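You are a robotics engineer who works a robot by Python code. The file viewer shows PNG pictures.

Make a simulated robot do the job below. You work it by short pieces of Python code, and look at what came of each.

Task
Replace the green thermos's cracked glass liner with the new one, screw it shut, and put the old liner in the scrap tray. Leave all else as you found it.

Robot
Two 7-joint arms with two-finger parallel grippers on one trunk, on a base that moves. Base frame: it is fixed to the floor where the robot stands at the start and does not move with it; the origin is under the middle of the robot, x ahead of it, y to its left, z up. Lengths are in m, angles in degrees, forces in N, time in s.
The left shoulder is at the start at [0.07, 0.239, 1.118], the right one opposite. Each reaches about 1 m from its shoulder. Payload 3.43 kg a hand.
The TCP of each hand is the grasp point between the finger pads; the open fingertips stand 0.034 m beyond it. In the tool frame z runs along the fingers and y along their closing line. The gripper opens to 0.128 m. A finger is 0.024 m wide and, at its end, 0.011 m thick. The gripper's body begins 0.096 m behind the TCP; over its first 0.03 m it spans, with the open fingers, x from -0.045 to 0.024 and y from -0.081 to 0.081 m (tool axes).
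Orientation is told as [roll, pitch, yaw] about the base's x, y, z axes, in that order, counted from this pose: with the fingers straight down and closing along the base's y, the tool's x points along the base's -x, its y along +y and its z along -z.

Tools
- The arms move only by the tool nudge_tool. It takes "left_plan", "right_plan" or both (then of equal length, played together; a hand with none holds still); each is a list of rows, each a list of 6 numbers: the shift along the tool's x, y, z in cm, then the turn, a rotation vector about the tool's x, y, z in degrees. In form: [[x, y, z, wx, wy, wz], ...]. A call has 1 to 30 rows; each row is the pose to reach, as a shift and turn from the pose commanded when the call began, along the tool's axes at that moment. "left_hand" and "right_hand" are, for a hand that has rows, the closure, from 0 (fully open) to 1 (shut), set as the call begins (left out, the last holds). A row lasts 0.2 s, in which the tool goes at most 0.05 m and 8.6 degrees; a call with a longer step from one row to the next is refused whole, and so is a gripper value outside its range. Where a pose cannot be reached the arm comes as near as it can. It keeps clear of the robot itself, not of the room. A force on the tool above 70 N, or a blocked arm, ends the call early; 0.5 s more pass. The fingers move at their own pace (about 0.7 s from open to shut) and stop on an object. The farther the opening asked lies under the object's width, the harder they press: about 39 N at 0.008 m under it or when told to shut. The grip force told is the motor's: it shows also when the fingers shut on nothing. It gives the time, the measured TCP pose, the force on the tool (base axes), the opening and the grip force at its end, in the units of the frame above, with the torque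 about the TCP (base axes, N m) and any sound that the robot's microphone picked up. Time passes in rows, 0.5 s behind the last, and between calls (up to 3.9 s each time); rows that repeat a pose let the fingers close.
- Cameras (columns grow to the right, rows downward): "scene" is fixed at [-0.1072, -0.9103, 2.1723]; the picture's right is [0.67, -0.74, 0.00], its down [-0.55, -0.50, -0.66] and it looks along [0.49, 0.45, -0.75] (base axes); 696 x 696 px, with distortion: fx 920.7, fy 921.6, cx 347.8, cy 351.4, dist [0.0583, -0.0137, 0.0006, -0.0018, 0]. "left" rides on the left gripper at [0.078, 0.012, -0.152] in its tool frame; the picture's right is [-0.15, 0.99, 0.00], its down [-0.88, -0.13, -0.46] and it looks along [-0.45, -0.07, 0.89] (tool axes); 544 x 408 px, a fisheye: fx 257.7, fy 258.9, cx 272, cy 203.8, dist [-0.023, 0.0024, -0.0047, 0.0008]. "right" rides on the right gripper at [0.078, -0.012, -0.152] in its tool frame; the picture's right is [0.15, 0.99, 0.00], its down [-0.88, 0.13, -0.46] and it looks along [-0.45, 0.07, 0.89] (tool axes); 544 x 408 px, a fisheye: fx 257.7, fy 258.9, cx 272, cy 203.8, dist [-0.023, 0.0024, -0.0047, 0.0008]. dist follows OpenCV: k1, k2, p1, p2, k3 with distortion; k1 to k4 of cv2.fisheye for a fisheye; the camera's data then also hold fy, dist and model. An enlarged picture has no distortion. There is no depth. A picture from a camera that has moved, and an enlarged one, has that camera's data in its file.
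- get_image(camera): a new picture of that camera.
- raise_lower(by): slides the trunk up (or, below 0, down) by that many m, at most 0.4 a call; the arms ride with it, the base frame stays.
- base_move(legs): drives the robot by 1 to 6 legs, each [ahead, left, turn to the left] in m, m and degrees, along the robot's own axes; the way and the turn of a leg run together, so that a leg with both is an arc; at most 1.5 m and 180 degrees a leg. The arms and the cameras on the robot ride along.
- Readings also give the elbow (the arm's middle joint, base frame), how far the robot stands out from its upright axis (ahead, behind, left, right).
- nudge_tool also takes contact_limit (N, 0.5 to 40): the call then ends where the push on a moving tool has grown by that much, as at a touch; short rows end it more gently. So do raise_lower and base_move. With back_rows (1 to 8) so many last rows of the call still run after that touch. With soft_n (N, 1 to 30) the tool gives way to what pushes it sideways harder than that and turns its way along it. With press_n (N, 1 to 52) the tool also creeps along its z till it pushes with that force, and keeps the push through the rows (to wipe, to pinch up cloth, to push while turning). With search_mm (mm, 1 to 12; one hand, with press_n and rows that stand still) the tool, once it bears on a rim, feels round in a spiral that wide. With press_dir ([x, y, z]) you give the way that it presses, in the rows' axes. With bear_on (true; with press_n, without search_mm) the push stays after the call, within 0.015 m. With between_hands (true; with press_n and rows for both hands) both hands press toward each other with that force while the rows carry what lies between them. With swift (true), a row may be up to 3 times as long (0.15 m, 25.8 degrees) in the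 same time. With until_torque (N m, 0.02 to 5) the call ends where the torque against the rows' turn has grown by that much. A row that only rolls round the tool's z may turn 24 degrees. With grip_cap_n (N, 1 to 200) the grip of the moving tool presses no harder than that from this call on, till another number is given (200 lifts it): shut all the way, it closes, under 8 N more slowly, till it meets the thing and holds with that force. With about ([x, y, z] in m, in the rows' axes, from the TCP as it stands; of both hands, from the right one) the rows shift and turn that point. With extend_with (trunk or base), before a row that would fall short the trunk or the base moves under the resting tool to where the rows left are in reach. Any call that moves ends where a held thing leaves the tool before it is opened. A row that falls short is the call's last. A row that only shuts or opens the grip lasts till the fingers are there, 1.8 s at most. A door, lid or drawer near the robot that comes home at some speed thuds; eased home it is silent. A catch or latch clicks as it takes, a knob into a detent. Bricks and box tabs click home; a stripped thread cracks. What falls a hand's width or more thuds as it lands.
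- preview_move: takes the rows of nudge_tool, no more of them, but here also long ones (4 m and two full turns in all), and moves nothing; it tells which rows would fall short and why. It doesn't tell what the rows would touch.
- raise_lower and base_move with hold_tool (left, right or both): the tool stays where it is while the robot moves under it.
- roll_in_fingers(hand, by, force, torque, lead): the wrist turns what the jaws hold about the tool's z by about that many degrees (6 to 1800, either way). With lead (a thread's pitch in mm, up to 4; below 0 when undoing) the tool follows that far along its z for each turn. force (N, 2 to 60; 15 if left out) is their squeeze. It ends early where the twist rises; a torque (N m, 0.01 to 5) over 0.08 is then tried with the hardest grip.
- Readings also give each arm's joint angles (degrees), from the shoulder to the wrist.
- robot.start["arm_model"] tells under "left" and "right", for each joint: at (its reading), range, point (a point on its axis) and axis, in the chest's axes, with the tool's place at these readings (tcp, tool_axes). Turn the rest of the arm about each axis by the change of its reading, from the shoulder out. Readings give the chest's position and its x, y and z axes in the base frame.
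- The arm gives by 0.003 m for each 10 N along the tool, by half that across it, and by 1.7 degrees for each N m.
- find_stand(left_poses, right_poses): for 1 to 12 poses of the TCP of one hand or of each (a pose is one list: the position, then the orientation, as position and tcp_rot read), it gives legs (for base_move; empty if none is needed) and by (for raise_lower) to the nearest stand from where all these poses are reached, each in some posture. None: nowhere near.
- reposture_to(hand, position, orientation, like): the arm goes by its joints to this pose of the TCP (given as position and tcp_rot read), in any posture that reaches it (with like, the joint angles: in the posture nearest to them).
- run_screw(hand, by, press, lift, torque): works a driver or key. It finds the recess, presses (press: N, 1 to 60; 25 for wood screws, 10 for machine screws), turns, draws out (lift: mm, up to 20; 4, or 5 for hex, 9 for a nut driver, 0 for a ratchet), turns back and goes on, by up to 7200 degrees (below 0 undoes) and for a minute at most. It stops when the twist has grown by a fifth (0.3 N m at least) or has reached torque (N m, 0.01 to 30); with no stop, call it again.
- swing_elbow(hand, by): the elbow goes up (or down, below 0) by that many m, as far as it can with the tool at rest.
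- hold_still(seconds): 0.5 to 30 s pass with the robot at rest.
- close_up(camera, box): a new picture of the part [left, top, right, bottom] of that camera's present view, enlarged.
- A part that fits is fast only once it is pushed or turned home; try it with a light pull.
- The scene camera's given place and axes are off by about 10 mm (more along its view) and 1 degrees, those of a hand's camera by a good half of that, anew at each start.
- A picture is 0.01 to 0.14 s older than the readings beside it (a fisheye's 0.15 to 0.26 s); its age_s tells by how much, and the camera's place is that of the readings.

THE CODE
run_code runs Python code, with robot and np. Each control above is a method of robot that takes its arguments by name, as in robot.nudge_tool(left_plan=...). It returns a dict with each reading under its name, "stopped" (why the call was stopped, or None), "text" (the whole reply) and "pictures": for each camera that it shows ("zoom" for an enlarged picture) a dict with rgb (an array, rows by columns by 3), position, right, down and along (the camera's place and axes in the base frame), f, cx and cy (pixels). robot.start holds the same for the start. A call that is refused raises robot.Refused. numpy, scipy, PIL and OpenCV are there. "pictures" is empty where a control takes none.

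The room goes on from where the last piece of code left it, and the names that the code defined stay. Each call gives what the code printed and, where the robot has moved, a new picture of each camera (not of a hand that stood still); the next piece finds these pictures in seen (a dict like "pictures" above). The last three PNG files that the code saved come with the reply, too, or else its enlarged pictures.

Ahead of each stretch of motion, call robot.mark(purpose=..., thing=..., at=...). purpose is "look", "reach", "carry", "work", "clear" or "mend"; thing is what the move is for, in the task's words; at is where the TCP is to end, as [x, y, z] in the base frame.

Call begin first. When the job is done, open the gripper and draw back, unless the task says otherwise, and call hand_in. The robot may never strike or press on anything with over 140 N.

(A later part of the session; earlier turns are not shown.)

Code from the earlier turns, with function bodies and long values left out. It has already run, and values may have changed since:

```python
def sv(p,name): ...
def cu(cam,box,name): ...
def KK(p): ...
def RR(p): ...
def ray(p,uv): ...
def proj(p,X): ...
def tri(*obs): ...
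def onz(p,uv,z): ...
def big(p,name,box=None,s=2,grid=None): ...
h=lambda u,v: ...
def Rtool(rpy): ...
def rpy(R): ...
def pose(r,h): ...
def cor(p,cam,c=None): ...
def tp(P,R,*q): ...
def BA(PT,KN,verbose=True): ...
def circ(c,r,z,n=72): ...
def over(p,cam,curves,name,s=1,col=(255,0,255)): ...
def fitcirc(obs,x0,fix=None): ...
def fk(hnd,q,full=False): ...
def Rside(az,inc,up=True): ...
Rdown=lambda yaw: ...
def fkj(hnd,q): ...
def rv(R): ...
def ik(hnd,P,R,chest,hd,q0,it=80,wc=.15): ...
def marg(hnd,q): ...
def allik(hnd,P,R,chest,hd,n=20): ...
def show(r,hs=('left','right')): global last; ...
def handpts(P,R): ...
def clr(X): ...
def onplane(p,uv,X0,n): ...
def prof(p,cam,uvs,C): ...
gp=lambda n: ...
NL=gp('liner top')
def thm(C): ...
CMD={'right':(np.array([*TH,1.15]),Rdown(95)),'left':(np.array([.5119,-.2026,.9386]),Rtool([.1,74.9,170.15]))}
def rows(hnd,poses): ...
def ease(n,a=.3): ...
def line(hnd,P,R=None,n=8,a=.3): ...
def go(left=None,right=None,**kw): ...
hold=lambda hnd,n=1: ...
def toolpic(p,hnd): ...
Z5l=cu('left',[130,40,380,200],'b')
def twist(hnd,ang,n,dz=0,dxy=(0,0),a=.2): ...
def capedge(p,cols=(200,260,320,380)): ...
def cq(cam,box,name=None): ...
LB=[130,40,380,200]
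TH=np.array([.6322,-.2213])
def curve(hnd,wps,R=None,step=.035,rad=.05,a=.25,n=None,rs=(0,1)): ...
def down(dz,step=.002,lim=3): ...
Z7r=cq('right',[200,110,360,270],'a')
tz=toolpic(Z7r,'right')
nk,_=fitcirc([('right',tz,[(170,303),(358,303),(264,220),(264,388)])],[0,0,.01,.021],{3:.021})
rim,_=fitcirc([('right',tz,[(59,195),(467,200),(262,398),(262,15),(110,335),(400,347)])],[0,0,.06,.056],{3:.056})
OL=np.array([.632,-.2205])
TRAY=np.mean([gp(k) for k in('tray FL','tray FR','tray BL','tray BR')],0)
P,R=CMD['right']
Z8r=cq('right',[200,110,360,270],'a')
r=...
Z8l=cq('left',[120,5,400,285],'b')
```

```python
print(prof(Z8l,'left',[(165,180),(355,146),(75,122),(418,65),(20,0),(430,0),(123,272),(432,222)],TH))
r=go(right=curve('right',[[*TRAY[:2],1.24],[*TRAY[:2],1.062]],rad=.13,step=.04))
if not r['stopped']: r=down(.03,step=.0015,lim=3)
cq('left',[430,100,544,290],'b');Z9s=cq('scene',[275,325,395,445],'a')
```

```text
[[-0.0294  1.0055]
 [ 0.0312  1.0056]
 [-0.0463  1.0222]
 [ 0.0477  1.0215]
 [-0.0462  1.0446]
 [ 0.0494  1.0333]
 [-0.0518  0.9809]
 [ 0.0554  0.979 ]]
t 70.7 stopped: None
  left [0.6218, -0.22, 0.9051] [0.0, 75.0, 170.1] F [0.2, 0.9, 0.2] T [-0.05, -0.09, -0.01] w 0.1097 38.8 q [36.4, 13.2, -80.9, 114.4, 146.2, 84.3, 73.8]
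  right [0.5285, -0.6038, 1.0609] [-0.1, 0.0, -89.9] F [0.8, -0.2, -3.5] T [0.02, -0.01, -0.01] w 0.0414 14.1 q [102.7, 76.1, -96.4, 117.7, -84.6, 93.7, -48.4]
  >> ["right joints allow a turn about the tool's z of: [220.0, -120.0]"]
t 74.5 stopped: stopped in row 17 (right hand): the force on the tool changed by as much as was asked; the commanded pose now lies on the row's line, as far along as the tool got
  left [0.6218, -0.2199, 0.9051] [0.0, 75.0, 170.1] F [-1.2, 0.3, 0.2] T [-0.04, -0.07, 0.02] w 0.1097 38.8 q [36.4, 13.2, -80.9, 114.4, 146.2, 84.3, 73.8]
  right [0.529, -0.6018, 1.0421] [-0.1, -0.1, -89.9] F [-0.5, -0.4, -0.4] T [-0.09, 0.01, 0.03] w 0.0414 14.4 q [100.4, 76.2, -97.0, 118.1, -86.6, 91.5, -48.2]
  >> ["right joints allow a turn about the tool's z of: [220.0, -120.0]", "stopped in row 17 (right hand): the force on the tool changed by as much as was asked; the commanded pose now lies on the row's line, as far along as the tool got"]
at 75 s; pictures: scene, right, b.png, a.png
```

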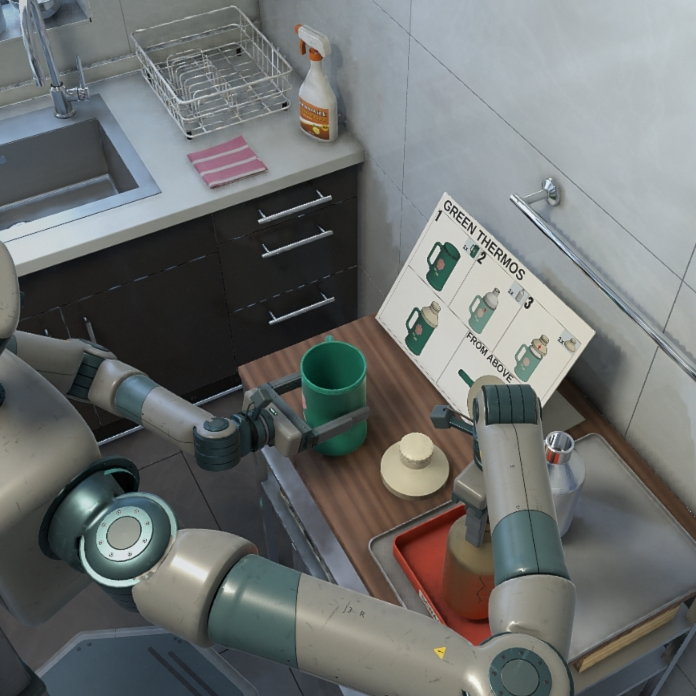

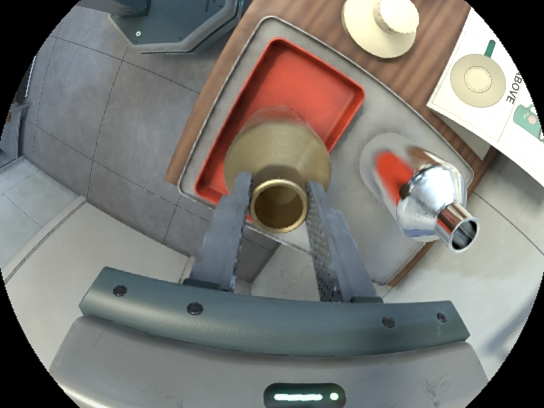

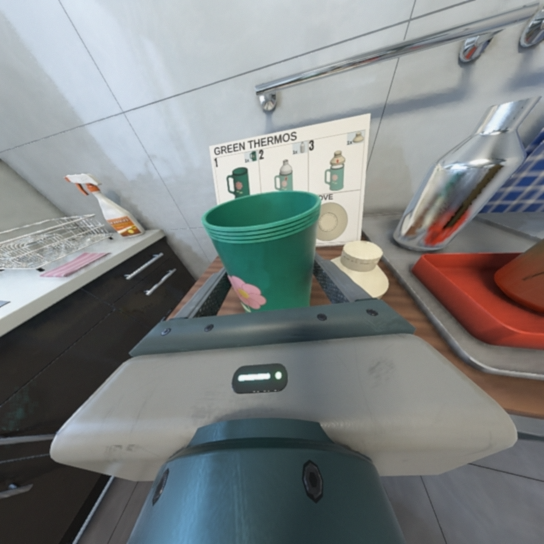

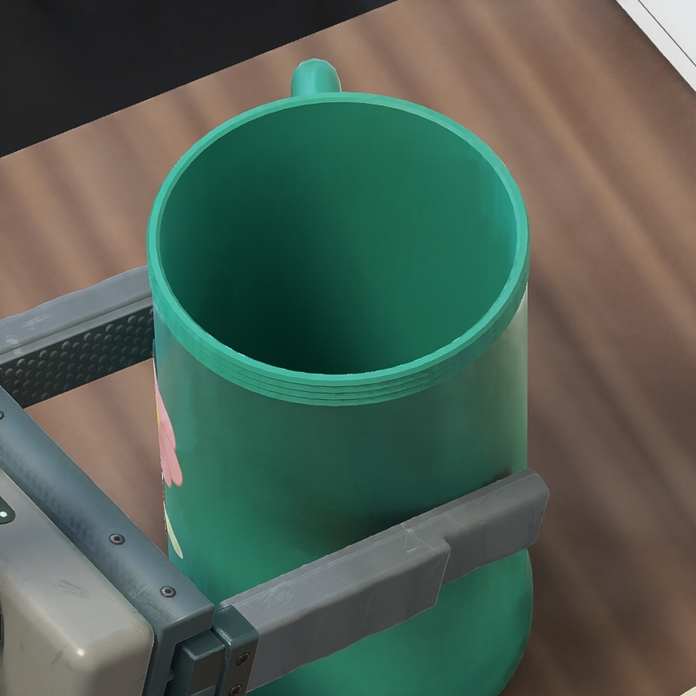

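```python
print(onz(cor(seen['right'],'right'),(464,235),1.028),NL)
P,R=CMD['right']
robot.mark(purpose='clear',thing='cracked glass liner',at=[P[0],P[1],1.1])
r=go(right=hold('right',2),right_hand=.42)
assert r['right_grip_width']>.06
NLg=np.array([.716,-.6068,1.037])
robot.mark(purpose='reach',thing='new liner',at=NLg.tolist())
r=go(right=curve('right',[[P[0],P[1],1.12],[*NLg[:2],1.12],NLg],Rdown(-90),rad=.045,step=.035))
Z10r=cq('right',[200,110,360,270],'a')
```

```text
[ 0.7091 -0.6098  1.028 ] [ 0.7158 -0.6073  1.0274]
t 75.3 stopped: None
  left [0.6218, -0.2199, 0.9051] [0.0, 75.0, 170.1] F [-0.6, -0.4, 1.5] T [-0.04, -0.06, 0.0] w 0.1097 38.6 q [36.4, 13.2, -80.9, 114.4, 146.2, 84.3, 73.8]
  right [0.5287, -0.6014, 1.0418] [-0.1, -0.1, -89.9] F [0.4, -0.6, 0.3] T [-0.02, -0.02, -0.03] w 0.0745 0.1 q [100.3, 76.2, -97.0, 118.1, -86.6, 91.5, -48.2]
  >> ["right joints allow a turn about the tool's z of: [220.0, -120.0]"]
t 78.2 stopped: None
  left [0.6218, -0.2199, 0.9051] [0.0, 75.0, 170.1] F [-0.5, 0.1, 0.3] T [-0.08, -0.08, 0.01] w 0.1097 38.4 q [36.4, 13.2, -80.9, 114.5, 146.2, 84.4, 73.7]
  right [0.7146, -0.6088, 1.0371] [-0.2, 0.1, -89.9] F [0.0, 0.1, -0.5] T [-0.02, 0.01, 0.0] w 0.0745 0.1 q [95.6, 54.8, -94.6, 80.4, -86.8, 90.4, -64.5]
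  >> ["right joints allow a turn about the tool's z of: [230.0, -100.0]"]
at 78 s; pictures: scene, right, a.png
```

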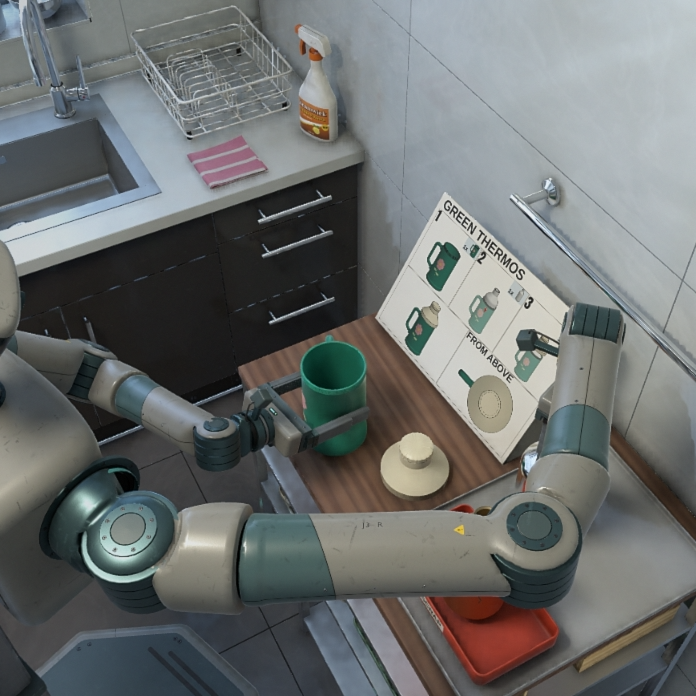

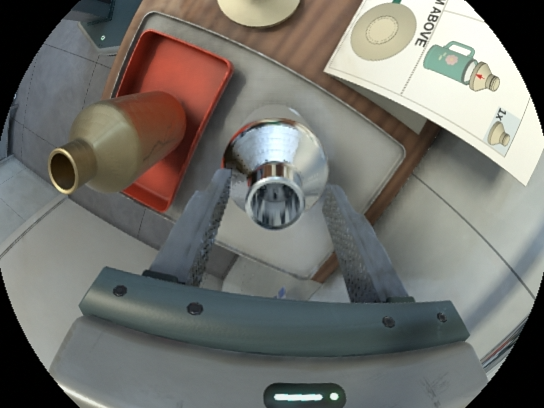

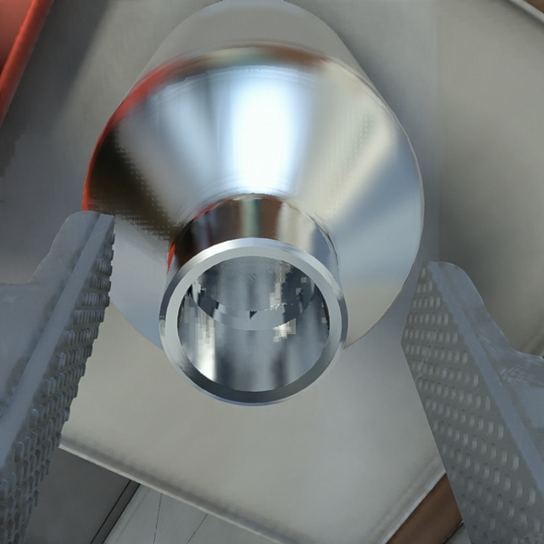

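```python
ref,_=fitcirc([('right',toolpic(Z8r,'right'),[(169,330),(360,331),(264.5,247),(264.5,414)])],[0,0,.01,.021],{3:.021})
nk,_=fitcirc([('right',toolpic(Z10r,'right'),[(159,321),(349,322),(254,238),(254,405)])],[0,0,.01,.021],{3:.021});print(ref,nk)
P,R=CMD['right'];d=R@(nk[:3]-np.array([0,ref[1],ref[2]]));print(d)
r=go(right=[(P+d,R)]*9,right_hand=1,grip_cap_n=15)
Z11r=cq('right',[200,110,360,270],'a')
```

```text
[-0.002  -0.      0.0096  0.021 ] [-0.0011 -0.0025  0.0114  0.021 ]
[-0.0025 -0.0011 -0.0018]
t 80.6 stopped: None
  left [0.6218, -0.2199, 0.9051] [0.0, 75.0, 170.1] F [-0.5, 0.0, 1.8] T [0.0, -0.05, 0.06] w 0.1097 38.9 q [36.4, 13.2, -80.9, 114.5, 146.2, 84.4, 73.8]
  right [0.7131, -0.6095, 1.0352] [-0.1, 0.3, -90.0] F [0.7, 0.2, 0.8] T [-0.05, -0.04, 0.01] w 0.0416 15.4 q [96.2, 55.1, -96.0, 80.8, -86.2, 89.5, -64.5]
  >> ["right joints allow a turn about the tool's z of: [230.0, -100.0]"]
at 81 s; pictures: scene, right, a.png
```

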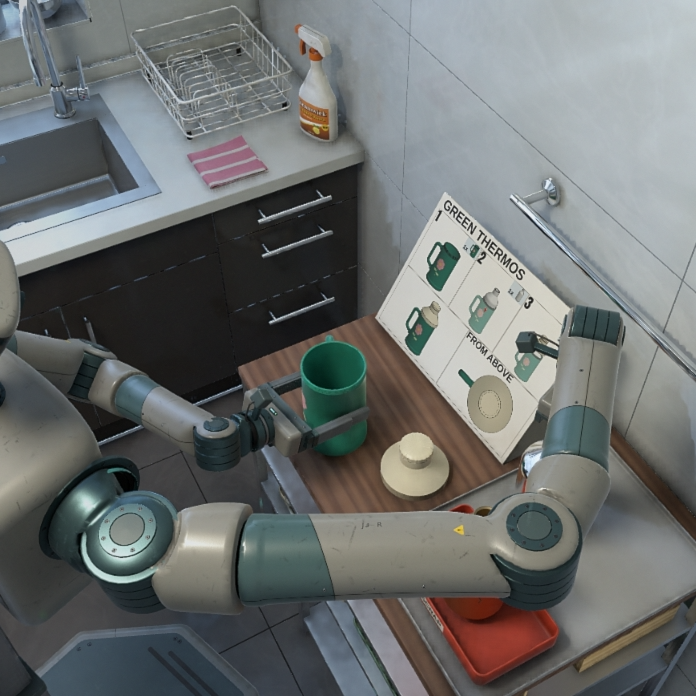

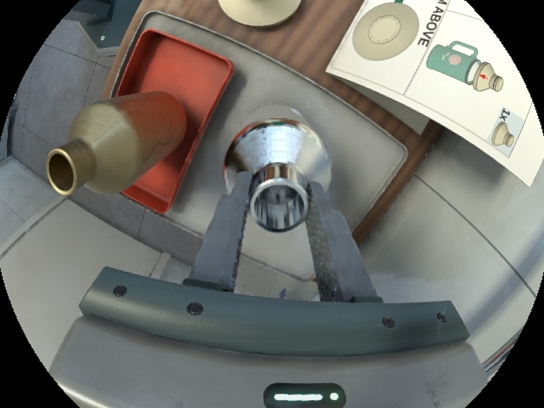

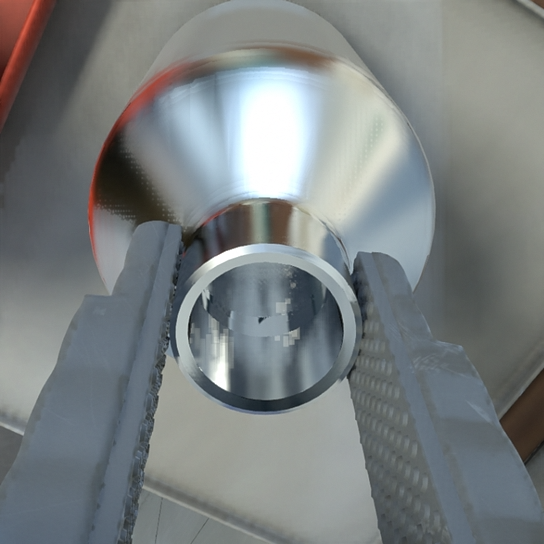

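```python
P,R=CMD['right']
robot.mark(purpose='carry',thing='new liner',at=[*OL.tolist(),1.039])
r=go(right=curve('right',[[P[0],P[1],1.25],[OL[0]-.0003,OL[1],1.24]],rad=.12,step=.04))
Z12l=cq('left',[120,5,400,285],'b');Z12r=cq('right',[225,70,335,180],'c');cq('scene',[275,280,395,400],'a');
```

```text
t 85.3 stopped: None
  left [0.622, -0.2195, 0.9051] [0.0, 75.0, 170.1] F [-0.1, 0.2, -0.7] T [-0.04, -0.08, -0.01] w 0.1097 38.7 q [36.4, 13.1, -81.0, 114.5, 146.2, 84.4, 73.7]
  right [0.6318, -0.2218, 1.2406] [-0.1, 0.2, -90.0] F [-0.3, -0.2, -2.8] T [0.04, -0.01, -0.01] w 0.0416 14.8 q [115.6, 22.6, -91.6, 91.9, -66.1, 97.1, -19.4]
  >> ["right joints allow a turn about the tool's z of: [220.0, -150.0]"]
at 85 s; pictures: scene, right, b.png, c.png, a.png
```

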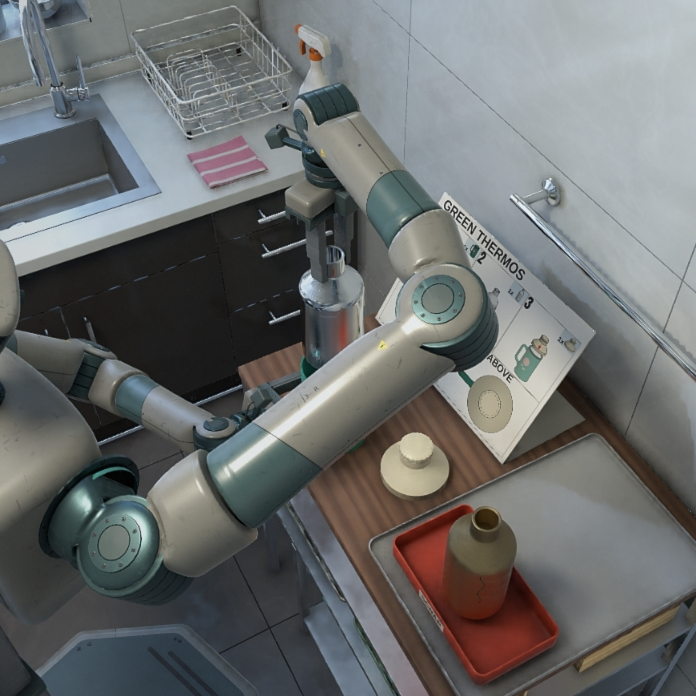

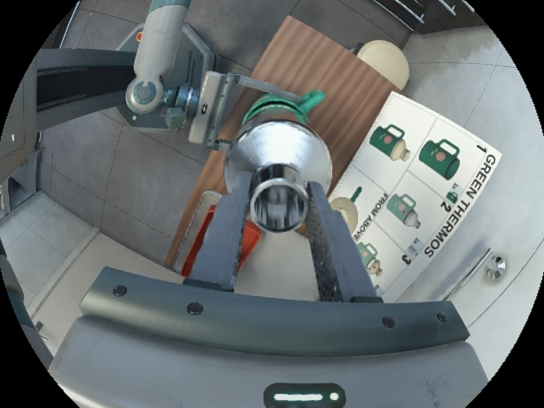

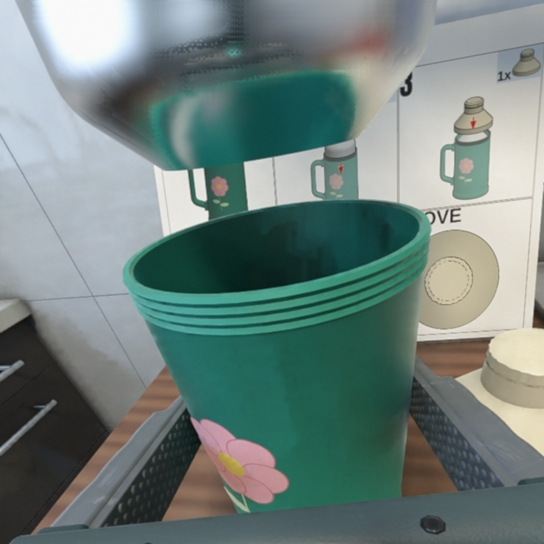

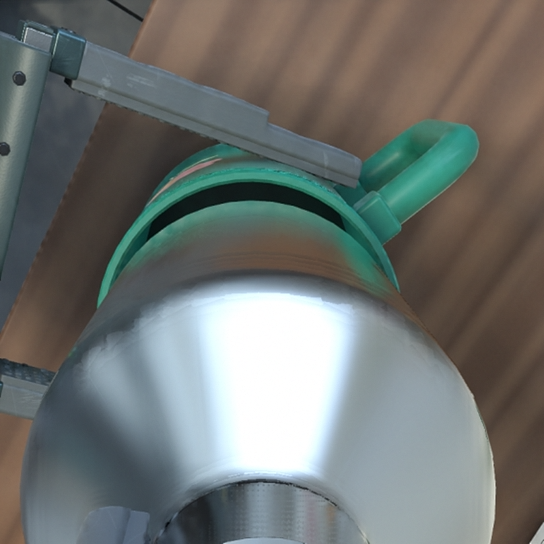

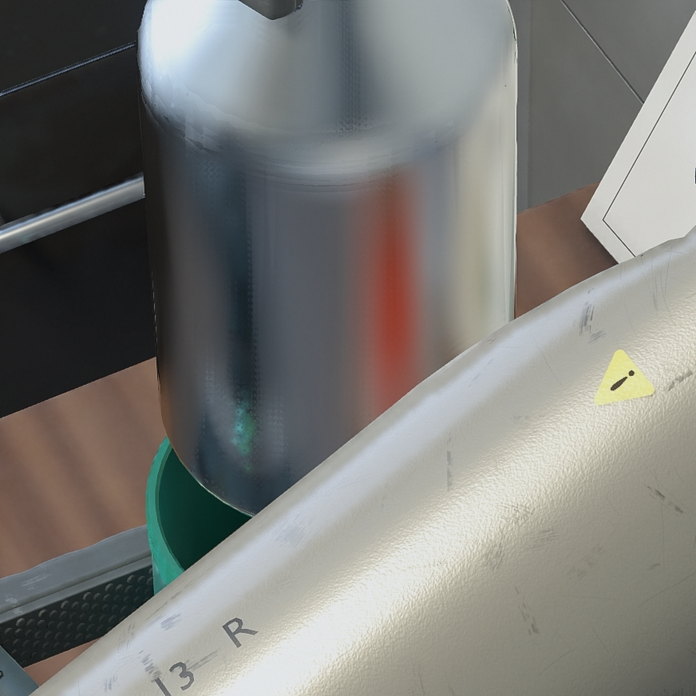

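```python
Z12s=cq('scene',[275,280,395,400])
a=prof(Z12l,'left',[(19,0),(437,0),(160,362),(414,360)],TH);print(a,'liner',a[:2,0].mean(),np.diff(a[:2,0])/2,'casing',a[2:,0].mean(),np.diff(a[2:,0])/2)
a=prof(Z12s,'scene',[(154,300),(516,300)],TH);b=prof(Z9s,'scene',[(147,240),(529,240)],TH);print('liner',a[:,0].mean(),np.diff(a[:,0])/2,'casing',b[:,0].mean(),np.diff(b[:,0])/2)
tz=toolpic(Z12r,'right')
print(fitcirc([('right',tz,[(99,295),(398,280),(250,166),(135,220),(360,218)])],[0,0,.26,.056],{3:.056,2:.259}))
print(fitcirc([('right',tz,[(149,239),(248,201),(345,232),(200,208),(300,210)])],[0,0,.21,.05],{3:.05,2:.213}))
```

```text
[[-0.0463  1.0445]
 [ 0.051   1.033 ]
 [-0.0541  0.9412]
 [ 0.0547  0.9166]] liner 0.0023320595291506305 [0.0487] casing 0.00031168548275270144 [0.0544]
liner 0.0005566354809002083 [0.0505] casing -0.00028393982822172426 [0.0556]
(array([-0.0004,  0.0009,  0.259 ,  0.056 ]), np.float64(0.0007367556522072105))
(array([-0.0006,  0.0004,  0.213 ,  0.05  ]), np.float64(0.0003520031826875422))
at 85 s; pictures: 115_zoom.png
```

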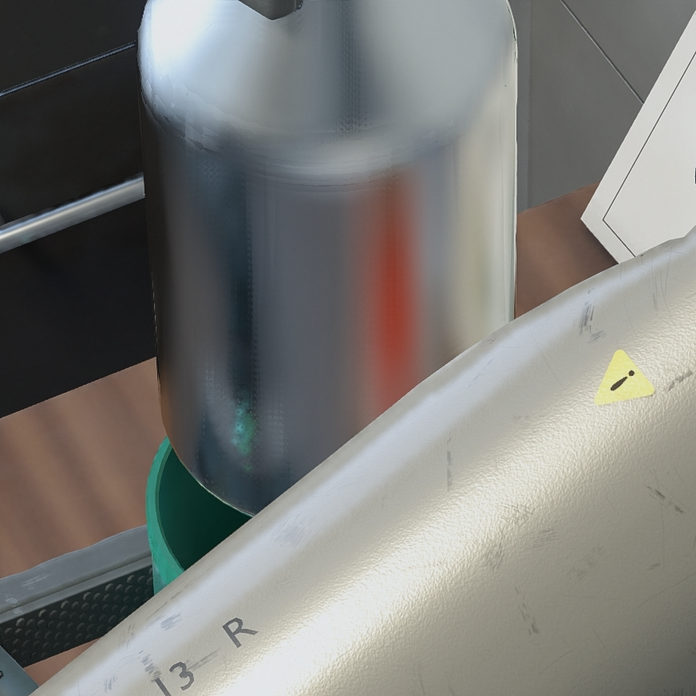

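```python
P,R=CMD['right'];IN=np.array([.632,-.2202])
r=go(right=[(np.array([*(P[:2]+(IN-P[:2])*min(1,i/2)),P[2]-.005*i]),R) for i in range(1,13)],contact_limit=4)
cq('left',[120,5,400,285],'c')
if not r['stopped'] and np.linalg.norm(r['right_contact_force'][:2])<2.5:
    r=go(right=line('right',[IN[0],IN[1]-.0005,1.052],None,9))
    if not r['stopped'] and r['right_contact_force'][2]<-1:
        r=down(.024,step=.0015,lim=3.5)
Z13l=cq('left',[120,5,400,285],'b');Z13r=cq('right',[200,110,360,270],'a')
```

```text
t 88.4 stopped: None
  left [0.622, -0.2195, 0.9051] [0.0, 75.0, 170.1] F [-0.6, -0.5, -0.3] T [0.04, -0.03, 0.0] w 0.1097 39.2 q [36.4, 13.1, -81.0, 114.5, 146.1, 84.4, 73.7]
  right [0.6334, -0.2239, 1.1811] [-0.1, 0.3, -90.0] F [-0.6, 0.5, -3.0] T [0.08, 0.03, -0.02] w 0.0416 14.9 q [111.6, 23.8, -94.3, 96.6, -70.0, 91.9, -17.5]
  >> ["right joints allow a turn about the tool's z of: [220.0, -160.0]"]
t 90.8 stopped: None
  left [0.622, -0.2195, 0.9051] [0.0, 75.0, 170.1] F [-1.1, -0.4, 0.3] T [-0.05, -0.07, -0.03] w 0.1097 39.1 q [36.4, 13.1, -81.0, 114.5, 146.2, 84.5, 73.7]
  right [0.6337, -0.2226, 1.0537] [-0.1, 0.2, -90.0] F [-0.1, 0.9, -3.6] T [-0.01, 0.0, 0.01] w 0.0416 14.9 q [102.1, 24.5, -100.2, 101.9, -80.2, 82.7, -14.1]
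  >> ["right joints allow a turn about the tool's z of: [190.0, -150.0]"]
t 93.9 stopped: stopped in row 13 (right hand): the force on the tool changed by as much as was asked; the commanded pose now lies on the row's line, as far along as the tool got
  left [0.622, -0.2195, 0.9051] [0.0, 75.0, 170.1] F [0.0, 0.3, 0.1] T [0.01, -0.07, 0.03] w 0.1097 39.4 q [36.4, 13.1, -81.0, 114.5, 146.2, 84.5, 73.7]
  right [0.6329, -0.2226, 1.0384] [-0.1, 0.3, -90.0] F [0.0, -0.3, -2.3] T [0.03, 0.04, -0.01] w 0.0416 15.0 q [100.9, 24.5, -100.7, 102.2, -81.6, 81.8, -13.8]
  >> ["right joints allow a turn about the tool's z of: [190.0, -150.0]", "stopped in row 13 (right hand): the force on the tool changed by as much as was asked; the commanded pose now lies on the row's line, as far along as the tool got"]
at 94 s; pictures: scene, right, c.png, b.png, a.png
```

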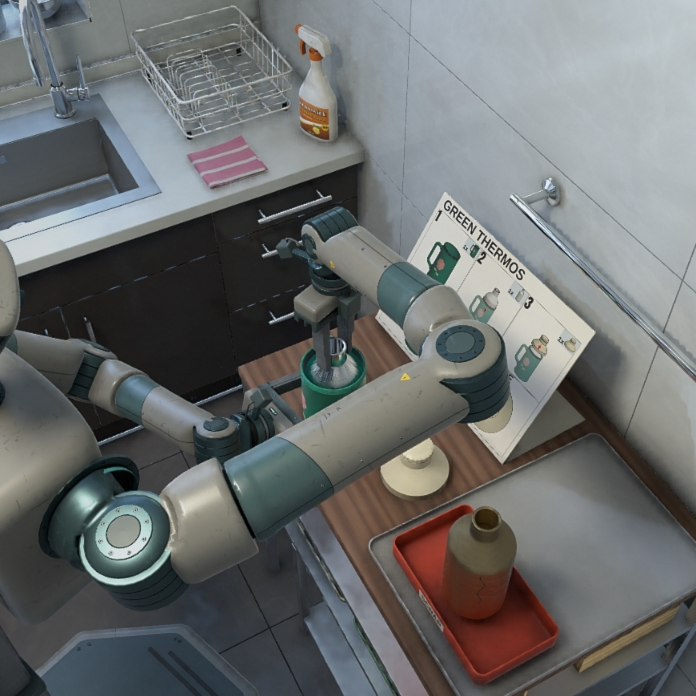

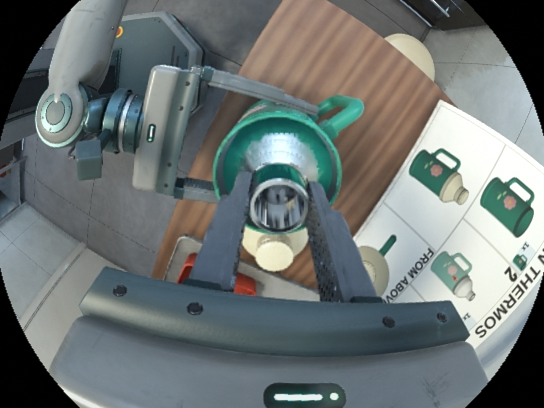

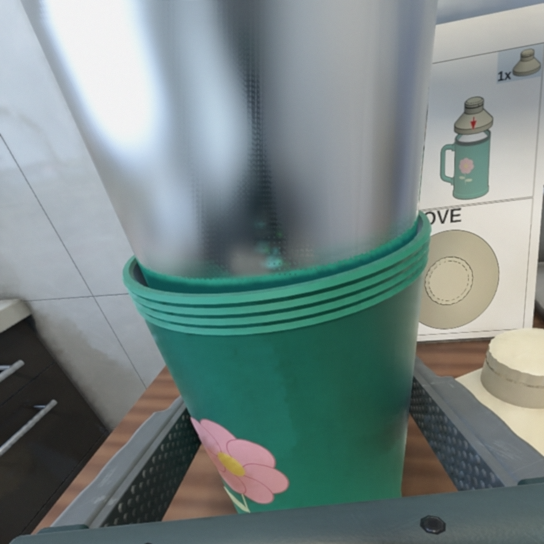

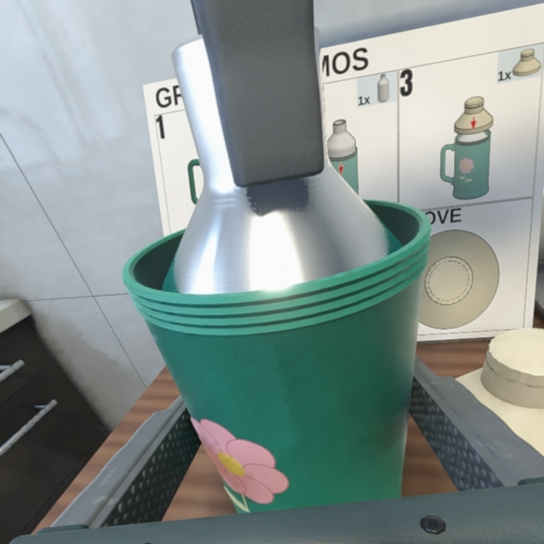

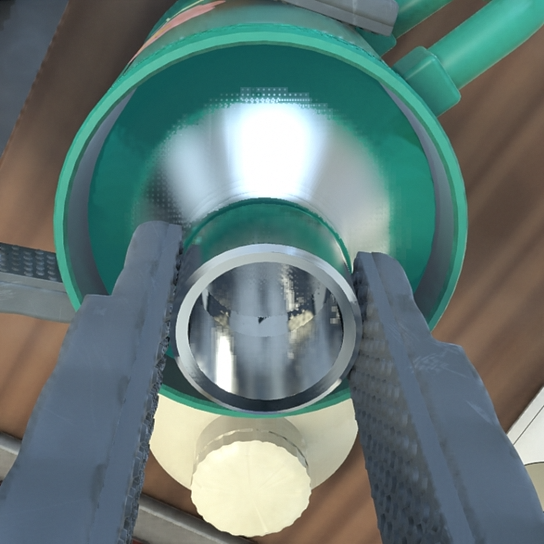

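```python
P,R=CMD['right']
robot.mark(purpose='clear',thing='new liner',at=[P[0],P[1],1.07])
r=go(right=hold('right',2),right_hand=.36,grip_cap_n=200)
assert r['right_grip_width']>.07
CG=np.array([.655,-.3872,.887])
robot.mark(purpose='reach',thing="thermos's screw top",at=CG.tolist())
wp=[[P[0],P[1]-.03,1.085],[*CG[:2],1.085],CG]
try: r=go(right=curve('right',wp,Rdown(35),rad=[.03,.07],n=16,rs=(.22,.88)))
except robot.Refused as e:
    print(e); r=go(right=curve('right',wp,Rdown(35),rad=[.03,.07],rs=(.2,.92)))
Z14r=cq('right',[200,110,360,270],'a');Z14l=cq('left',[120,5,400,285],'b');Z14s=cq('scene',[275,325,395,445],'c')
```

```text
t 94.7 stopped: None
  left [0.622, -0.2195, 0.9051] [0.0, 75.0, 170.1] F [0.7, -1.0, -0.5] T [-0.02, -0.07, 0.01] w 0.1097 39.0 q [36.4, 13.1, -81.0, 114.5, 146.2, 84.4, 73.7]
  right [0.6338, -0.2238, 1.0376] [-0.2, 0.2, -90.0] F [0.5, -0.1, -0.1] T [0.0, 0.02, -0.01] w 0.0817 0.0 q [100.8, 24.4, -100.6, 101.9, -81.5, 81.8, -14.0]
  >> ["right joints allow a turn about the tool's z of: [190.0, -150.0]"]
row 6 steps farther than a row can; nothing moved
t 100.7 stopped: None
  left [0.6219, -0.2198, 0.9051] [0.0, 75.0, 170.1] F [-0.4, 1.3, -0.4] T [-0.02, -0.03, 0.05] w 0.1097 38.7 q [36.3, 13.1, -81.0, 114.4, 146.1, 84.4, 73.8]
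  right [0.6546, -0.3871, 0.8864] [0.2, 0.3, 35.0] F [-0.3, -0.4, 0.4] T [0.0, 0.0, 0.0] w 0.0817 0.0 q [85.6, 41.3, -102.9, 99.9, -96.2, 75.1, -155.1]
  >> ["right joints allow a turn about the tool's z of: [330.0, -10.0]"]
at 101 s; pictures: scene, right, a.png, b.png, c.png
```

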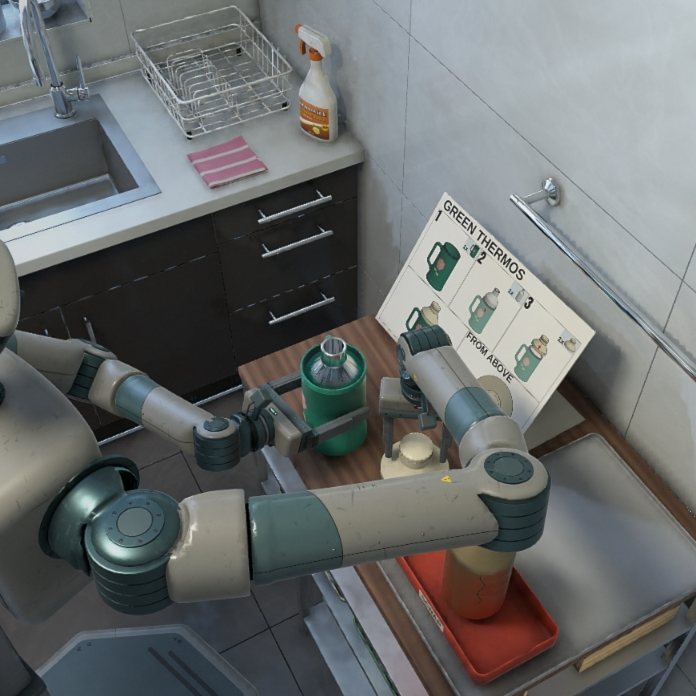

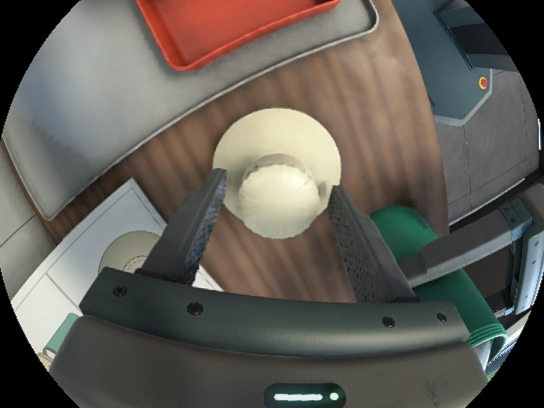

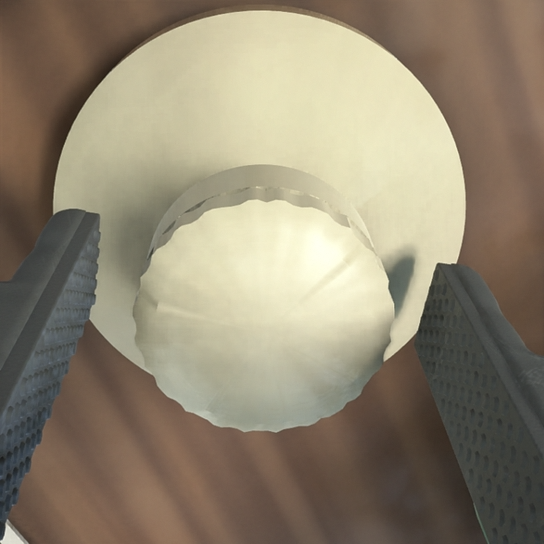

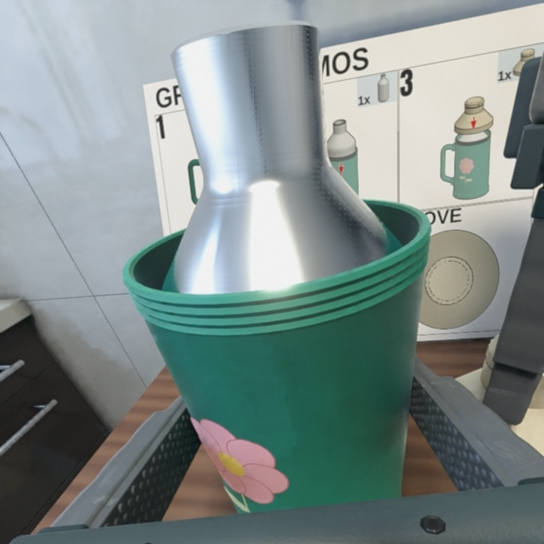

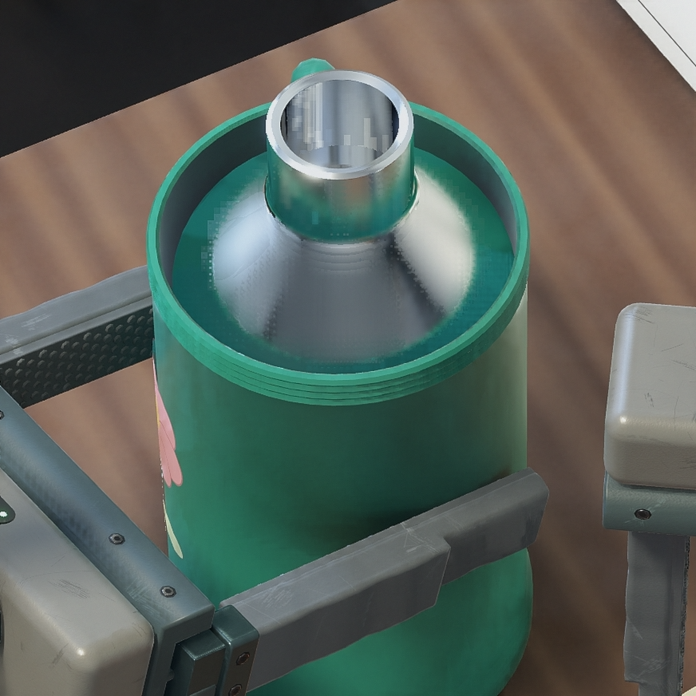

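```python
r=go(right=hold('right'),right_hand=1)
assert r['right_gripper_force']>30
robot.mark(purpose='carry',thing="thermos's screw top",at=[*TH.tolist(),1.066])
AX=np.array([.6318,-.2208])
r=go(right=curve('right',[[*CG[:2],1.152],[*AX,1.152],[*AX,1.082]],Rdown(57),rad=[.07,.022],step=.035,a=.3,rs=(.15,.8)))
Z15l=cq('left',[120,5,400,285],'b');Z15s=cq('scene',[275,315,395,435],'c');Z15r=cq('right',[200,90,360,250],'a')
```

```text
t 101.7 stopped: None
  left [0.6219, -0.2198, 0.9051] [0.0, 75.0, 170.1] F [0.7, 0.7, -0.2] T [0.01, -0.09, 0.03] w 0.1097 38.7 q [36.3, 13.1, -81.0, 114.4, 146.1, 84.4, 73.7]
  right [0.6547, -0.3867, 0.8862] [0.0, 0.2, 34.9] F [-0.4, 0.2, -0.4] T [0.08, 0.06, 0.0] w 0.0581 39.3 q [85.6, 41.2, -103.0, 100.1, -96.5, 75.2, -154.8]
  >> ["right joints allow a turn about the tool's z of: [330.0, -10.0]"]
t 106.2 stopped: None
  left [0.6219, -0.2197, 0.9051] [0.0, 75.0, 170.1] F [0.0, -0.8, 0.0] T [-0.04, -0.05, -0.04] w 0.1097 38.9 q [36.4, 13.1, -81.0, 114.4, 146.1, 84.4, 73.7]
  right [0.6313, -0.2202, 1.0827] [-0.1, -0.3, 56.9] F [0.6, 0.3, -0.2] T [-0.02, 0.0, 0.0] w 0.0581 38.7 q [101.3, 24.6, -94.5, 101.7, -80.3, 88.0, -160.3]
  >> ["right joints allow a turn about the tool's z of: [360.0, -10.0]"]
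at 106 s; pictures: scene, right, b.png, c.png, a.png
```

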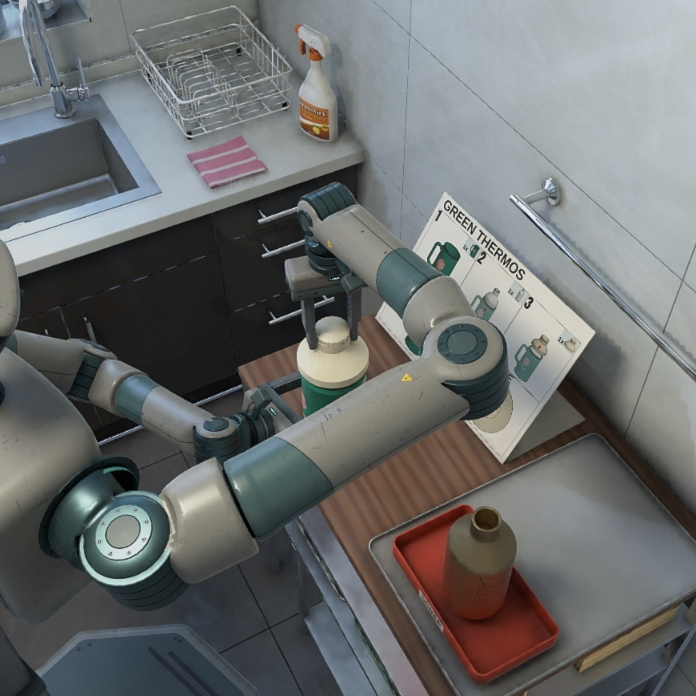

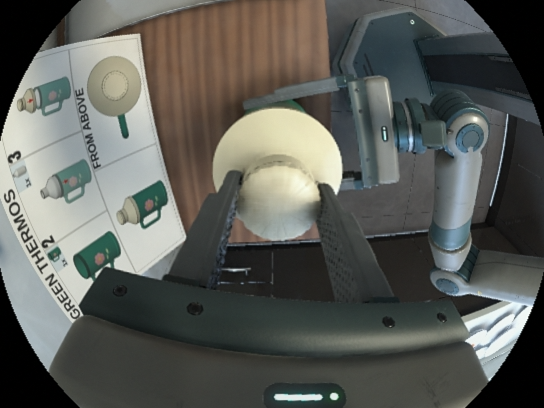

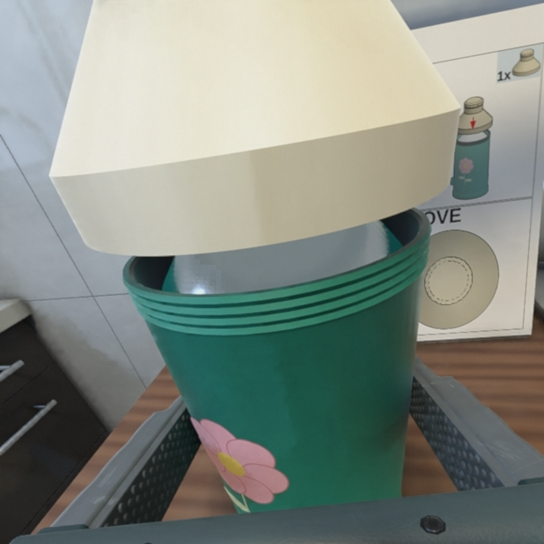

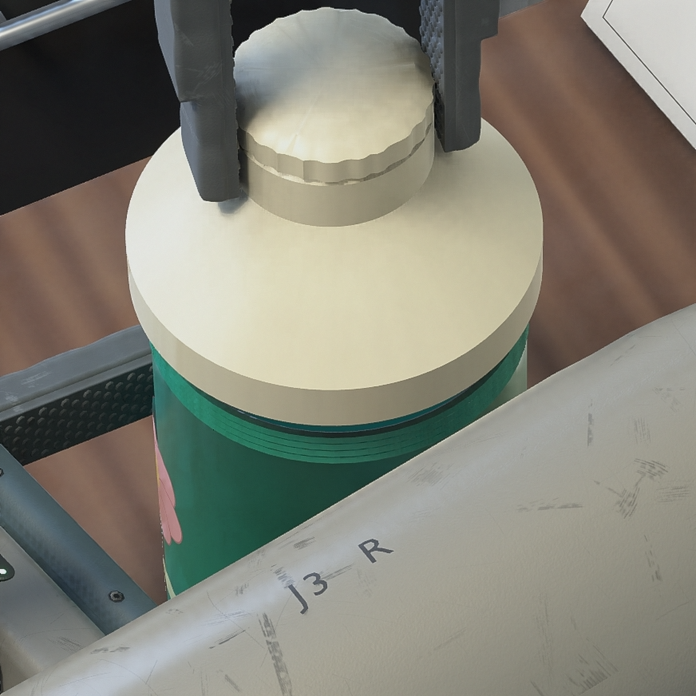

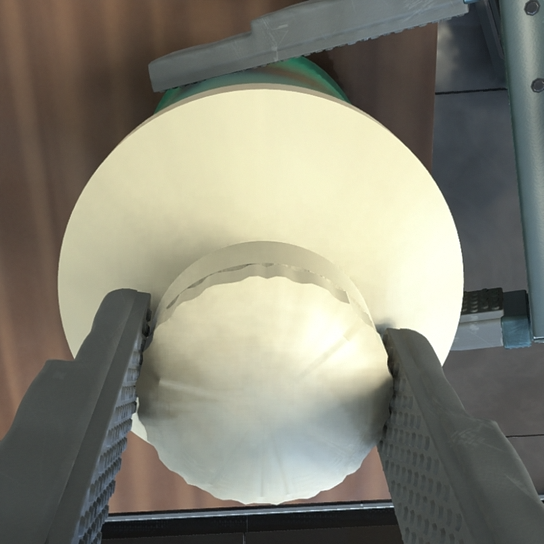

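```python
def mid(p,cam,uv):
    a=prof(p,cam,uv,TH);return np.array([a[:,0].mean(),np.diff(a[:,0])[0]/2,*a[:,1]])
print('left now',mid(Z15l,'left',[(49,177),(460,108)]),'shut',mid(Z5l,'left',[(59,285),(502,207)]),'rim',mid(Z15l,'left',[(123,275),(431,226)]))
print('scene now',mid(Z15s,'scene',[(125,235),(544,235)]),'rim',mid(Z14s,'scene',[(147,240),(529,240)]))
```

```text
left now [0.0008 0.0584 1.0112 1.0102] shut [0.0011 0.0576 0.9824 0.9821] rim [0.0018 0.0538 0.9797 0.9775]
scene now [-0.0007  0.0602  1.0113  1.0057] rim [-0.0003  0.0556  0.9831  0.9779]
at 106 s; pictures: none, as the robot has not moved
```

```python
P,R=CMD['right'];AX=np.array([.632,-.2211])
r=go(right=[(np.array([*AX,P[2]-.002*i]),R) for i in range(1,13)],contact_limit=5)
print(capedge(cq('left',LB,'b')));cq('scene',[275,315,395,435],'c');
```

```text
t 109.0 stopped: stopped in row 11 (right hand): the force on the tool changed by as much as was asked; the commanded pose now lies on the row's line, as far along as the tool got
  left [0.6219, -0.2196, 0.9051] [0.1, 75.0, 170.1] F [-0.2, -0.4, -0.5] T [-0.04, -0.02, -0.04] w 0.1097 38.6 q [36.4, 13.1, -81.0, 114.4, 146.2, 84.4, 73.7]
  right [0.6321, -0.2212, 1.0648] [-0.1, -0.1, 57.0] F [-1.0, 0.0, -0.7] T [-0.02, 0.08, 0.0] w 0.0581 39.0 q [99.8, 24.7, -95.1, 101.9, -81.7, 87.1, -160.2]
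  >> ["right joints allow a turn about the tool's z of: [350.0, -10.0]", "stopped in row 11 (right hand): the force on the tool changed by as much as was asked; the commanded pose now lies on the row's line, as far along as the tool got"]
[352.9 348.7 339.4 323.9]
at 109 s; pictures: scene, right, b.png, c.png
```

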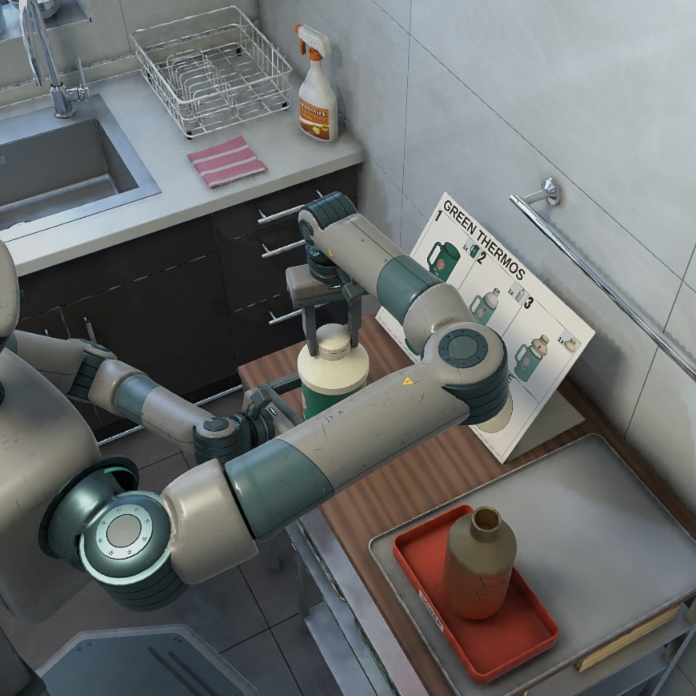

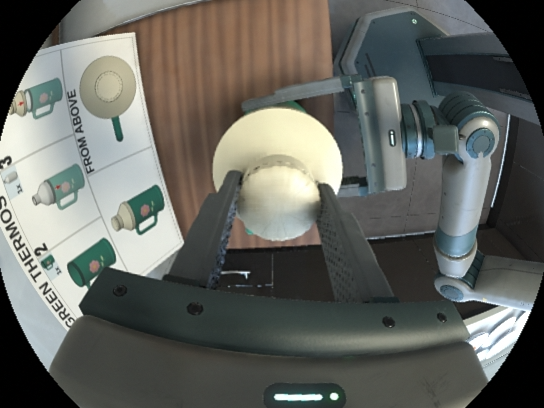

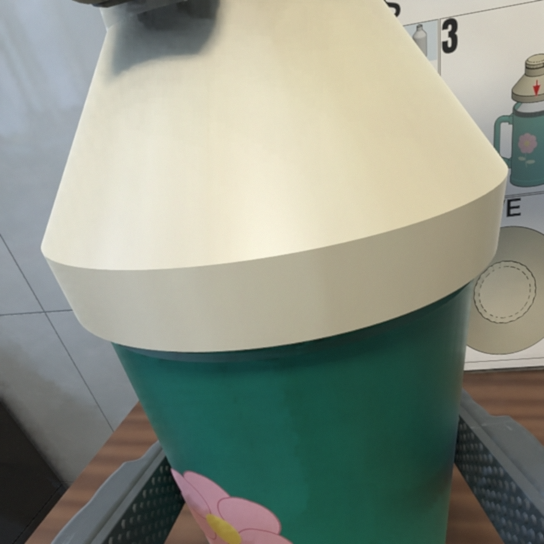

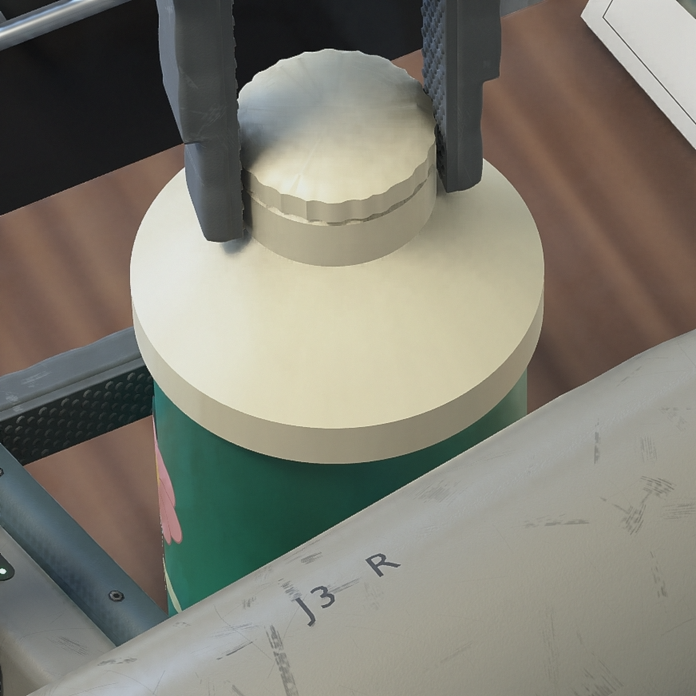

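```python
robot.mark(purpose='work',thing="thermos's screw top",at=[*AX.tolist(),1.057])
P,R=CMD['right']
pl=[(np.array([*AX,p[2]-.0016]),Rdown(57-320*s)) for (p,_),s in zip(twist('right',-320,20,dz=-.0036,a=.2),ease(20,.2))]
r=go(right=pl,until_torque=.5)
print(capedge(cq('left',LB,'b')));cq('right',[200,110,360,270],'a');
```

```text
t 113.4 stopped: None
  left [0.6239, -0.2197, 0.9055] [0.1, 75.0, 170.1] F [0.1, 0.4, 0.9] T [-0.05, -0.16, -0.03] w 0.1097 38.9 q [36.3, 13.1, -81.0, 114.4, 146.1, 84.3, 73.8]
  right [0.6322, -0.2215, 1.0613] [-0.1, -0.2, 96.9] F [2.6, -1.7, 2.8] T [-0.06, -0.01, 0.08] w 0.0581 39.3 q [117.3, 19.4, -120.6, 102.0, -67.3, 66.0, 154.0]
  >> ["right joints allow a turn about the tool's z of: [30.0, -330.0]"]
[368.5 365.4 356.  340.6]
at 113 s; pictures: scene, right, b.png, a.png
```

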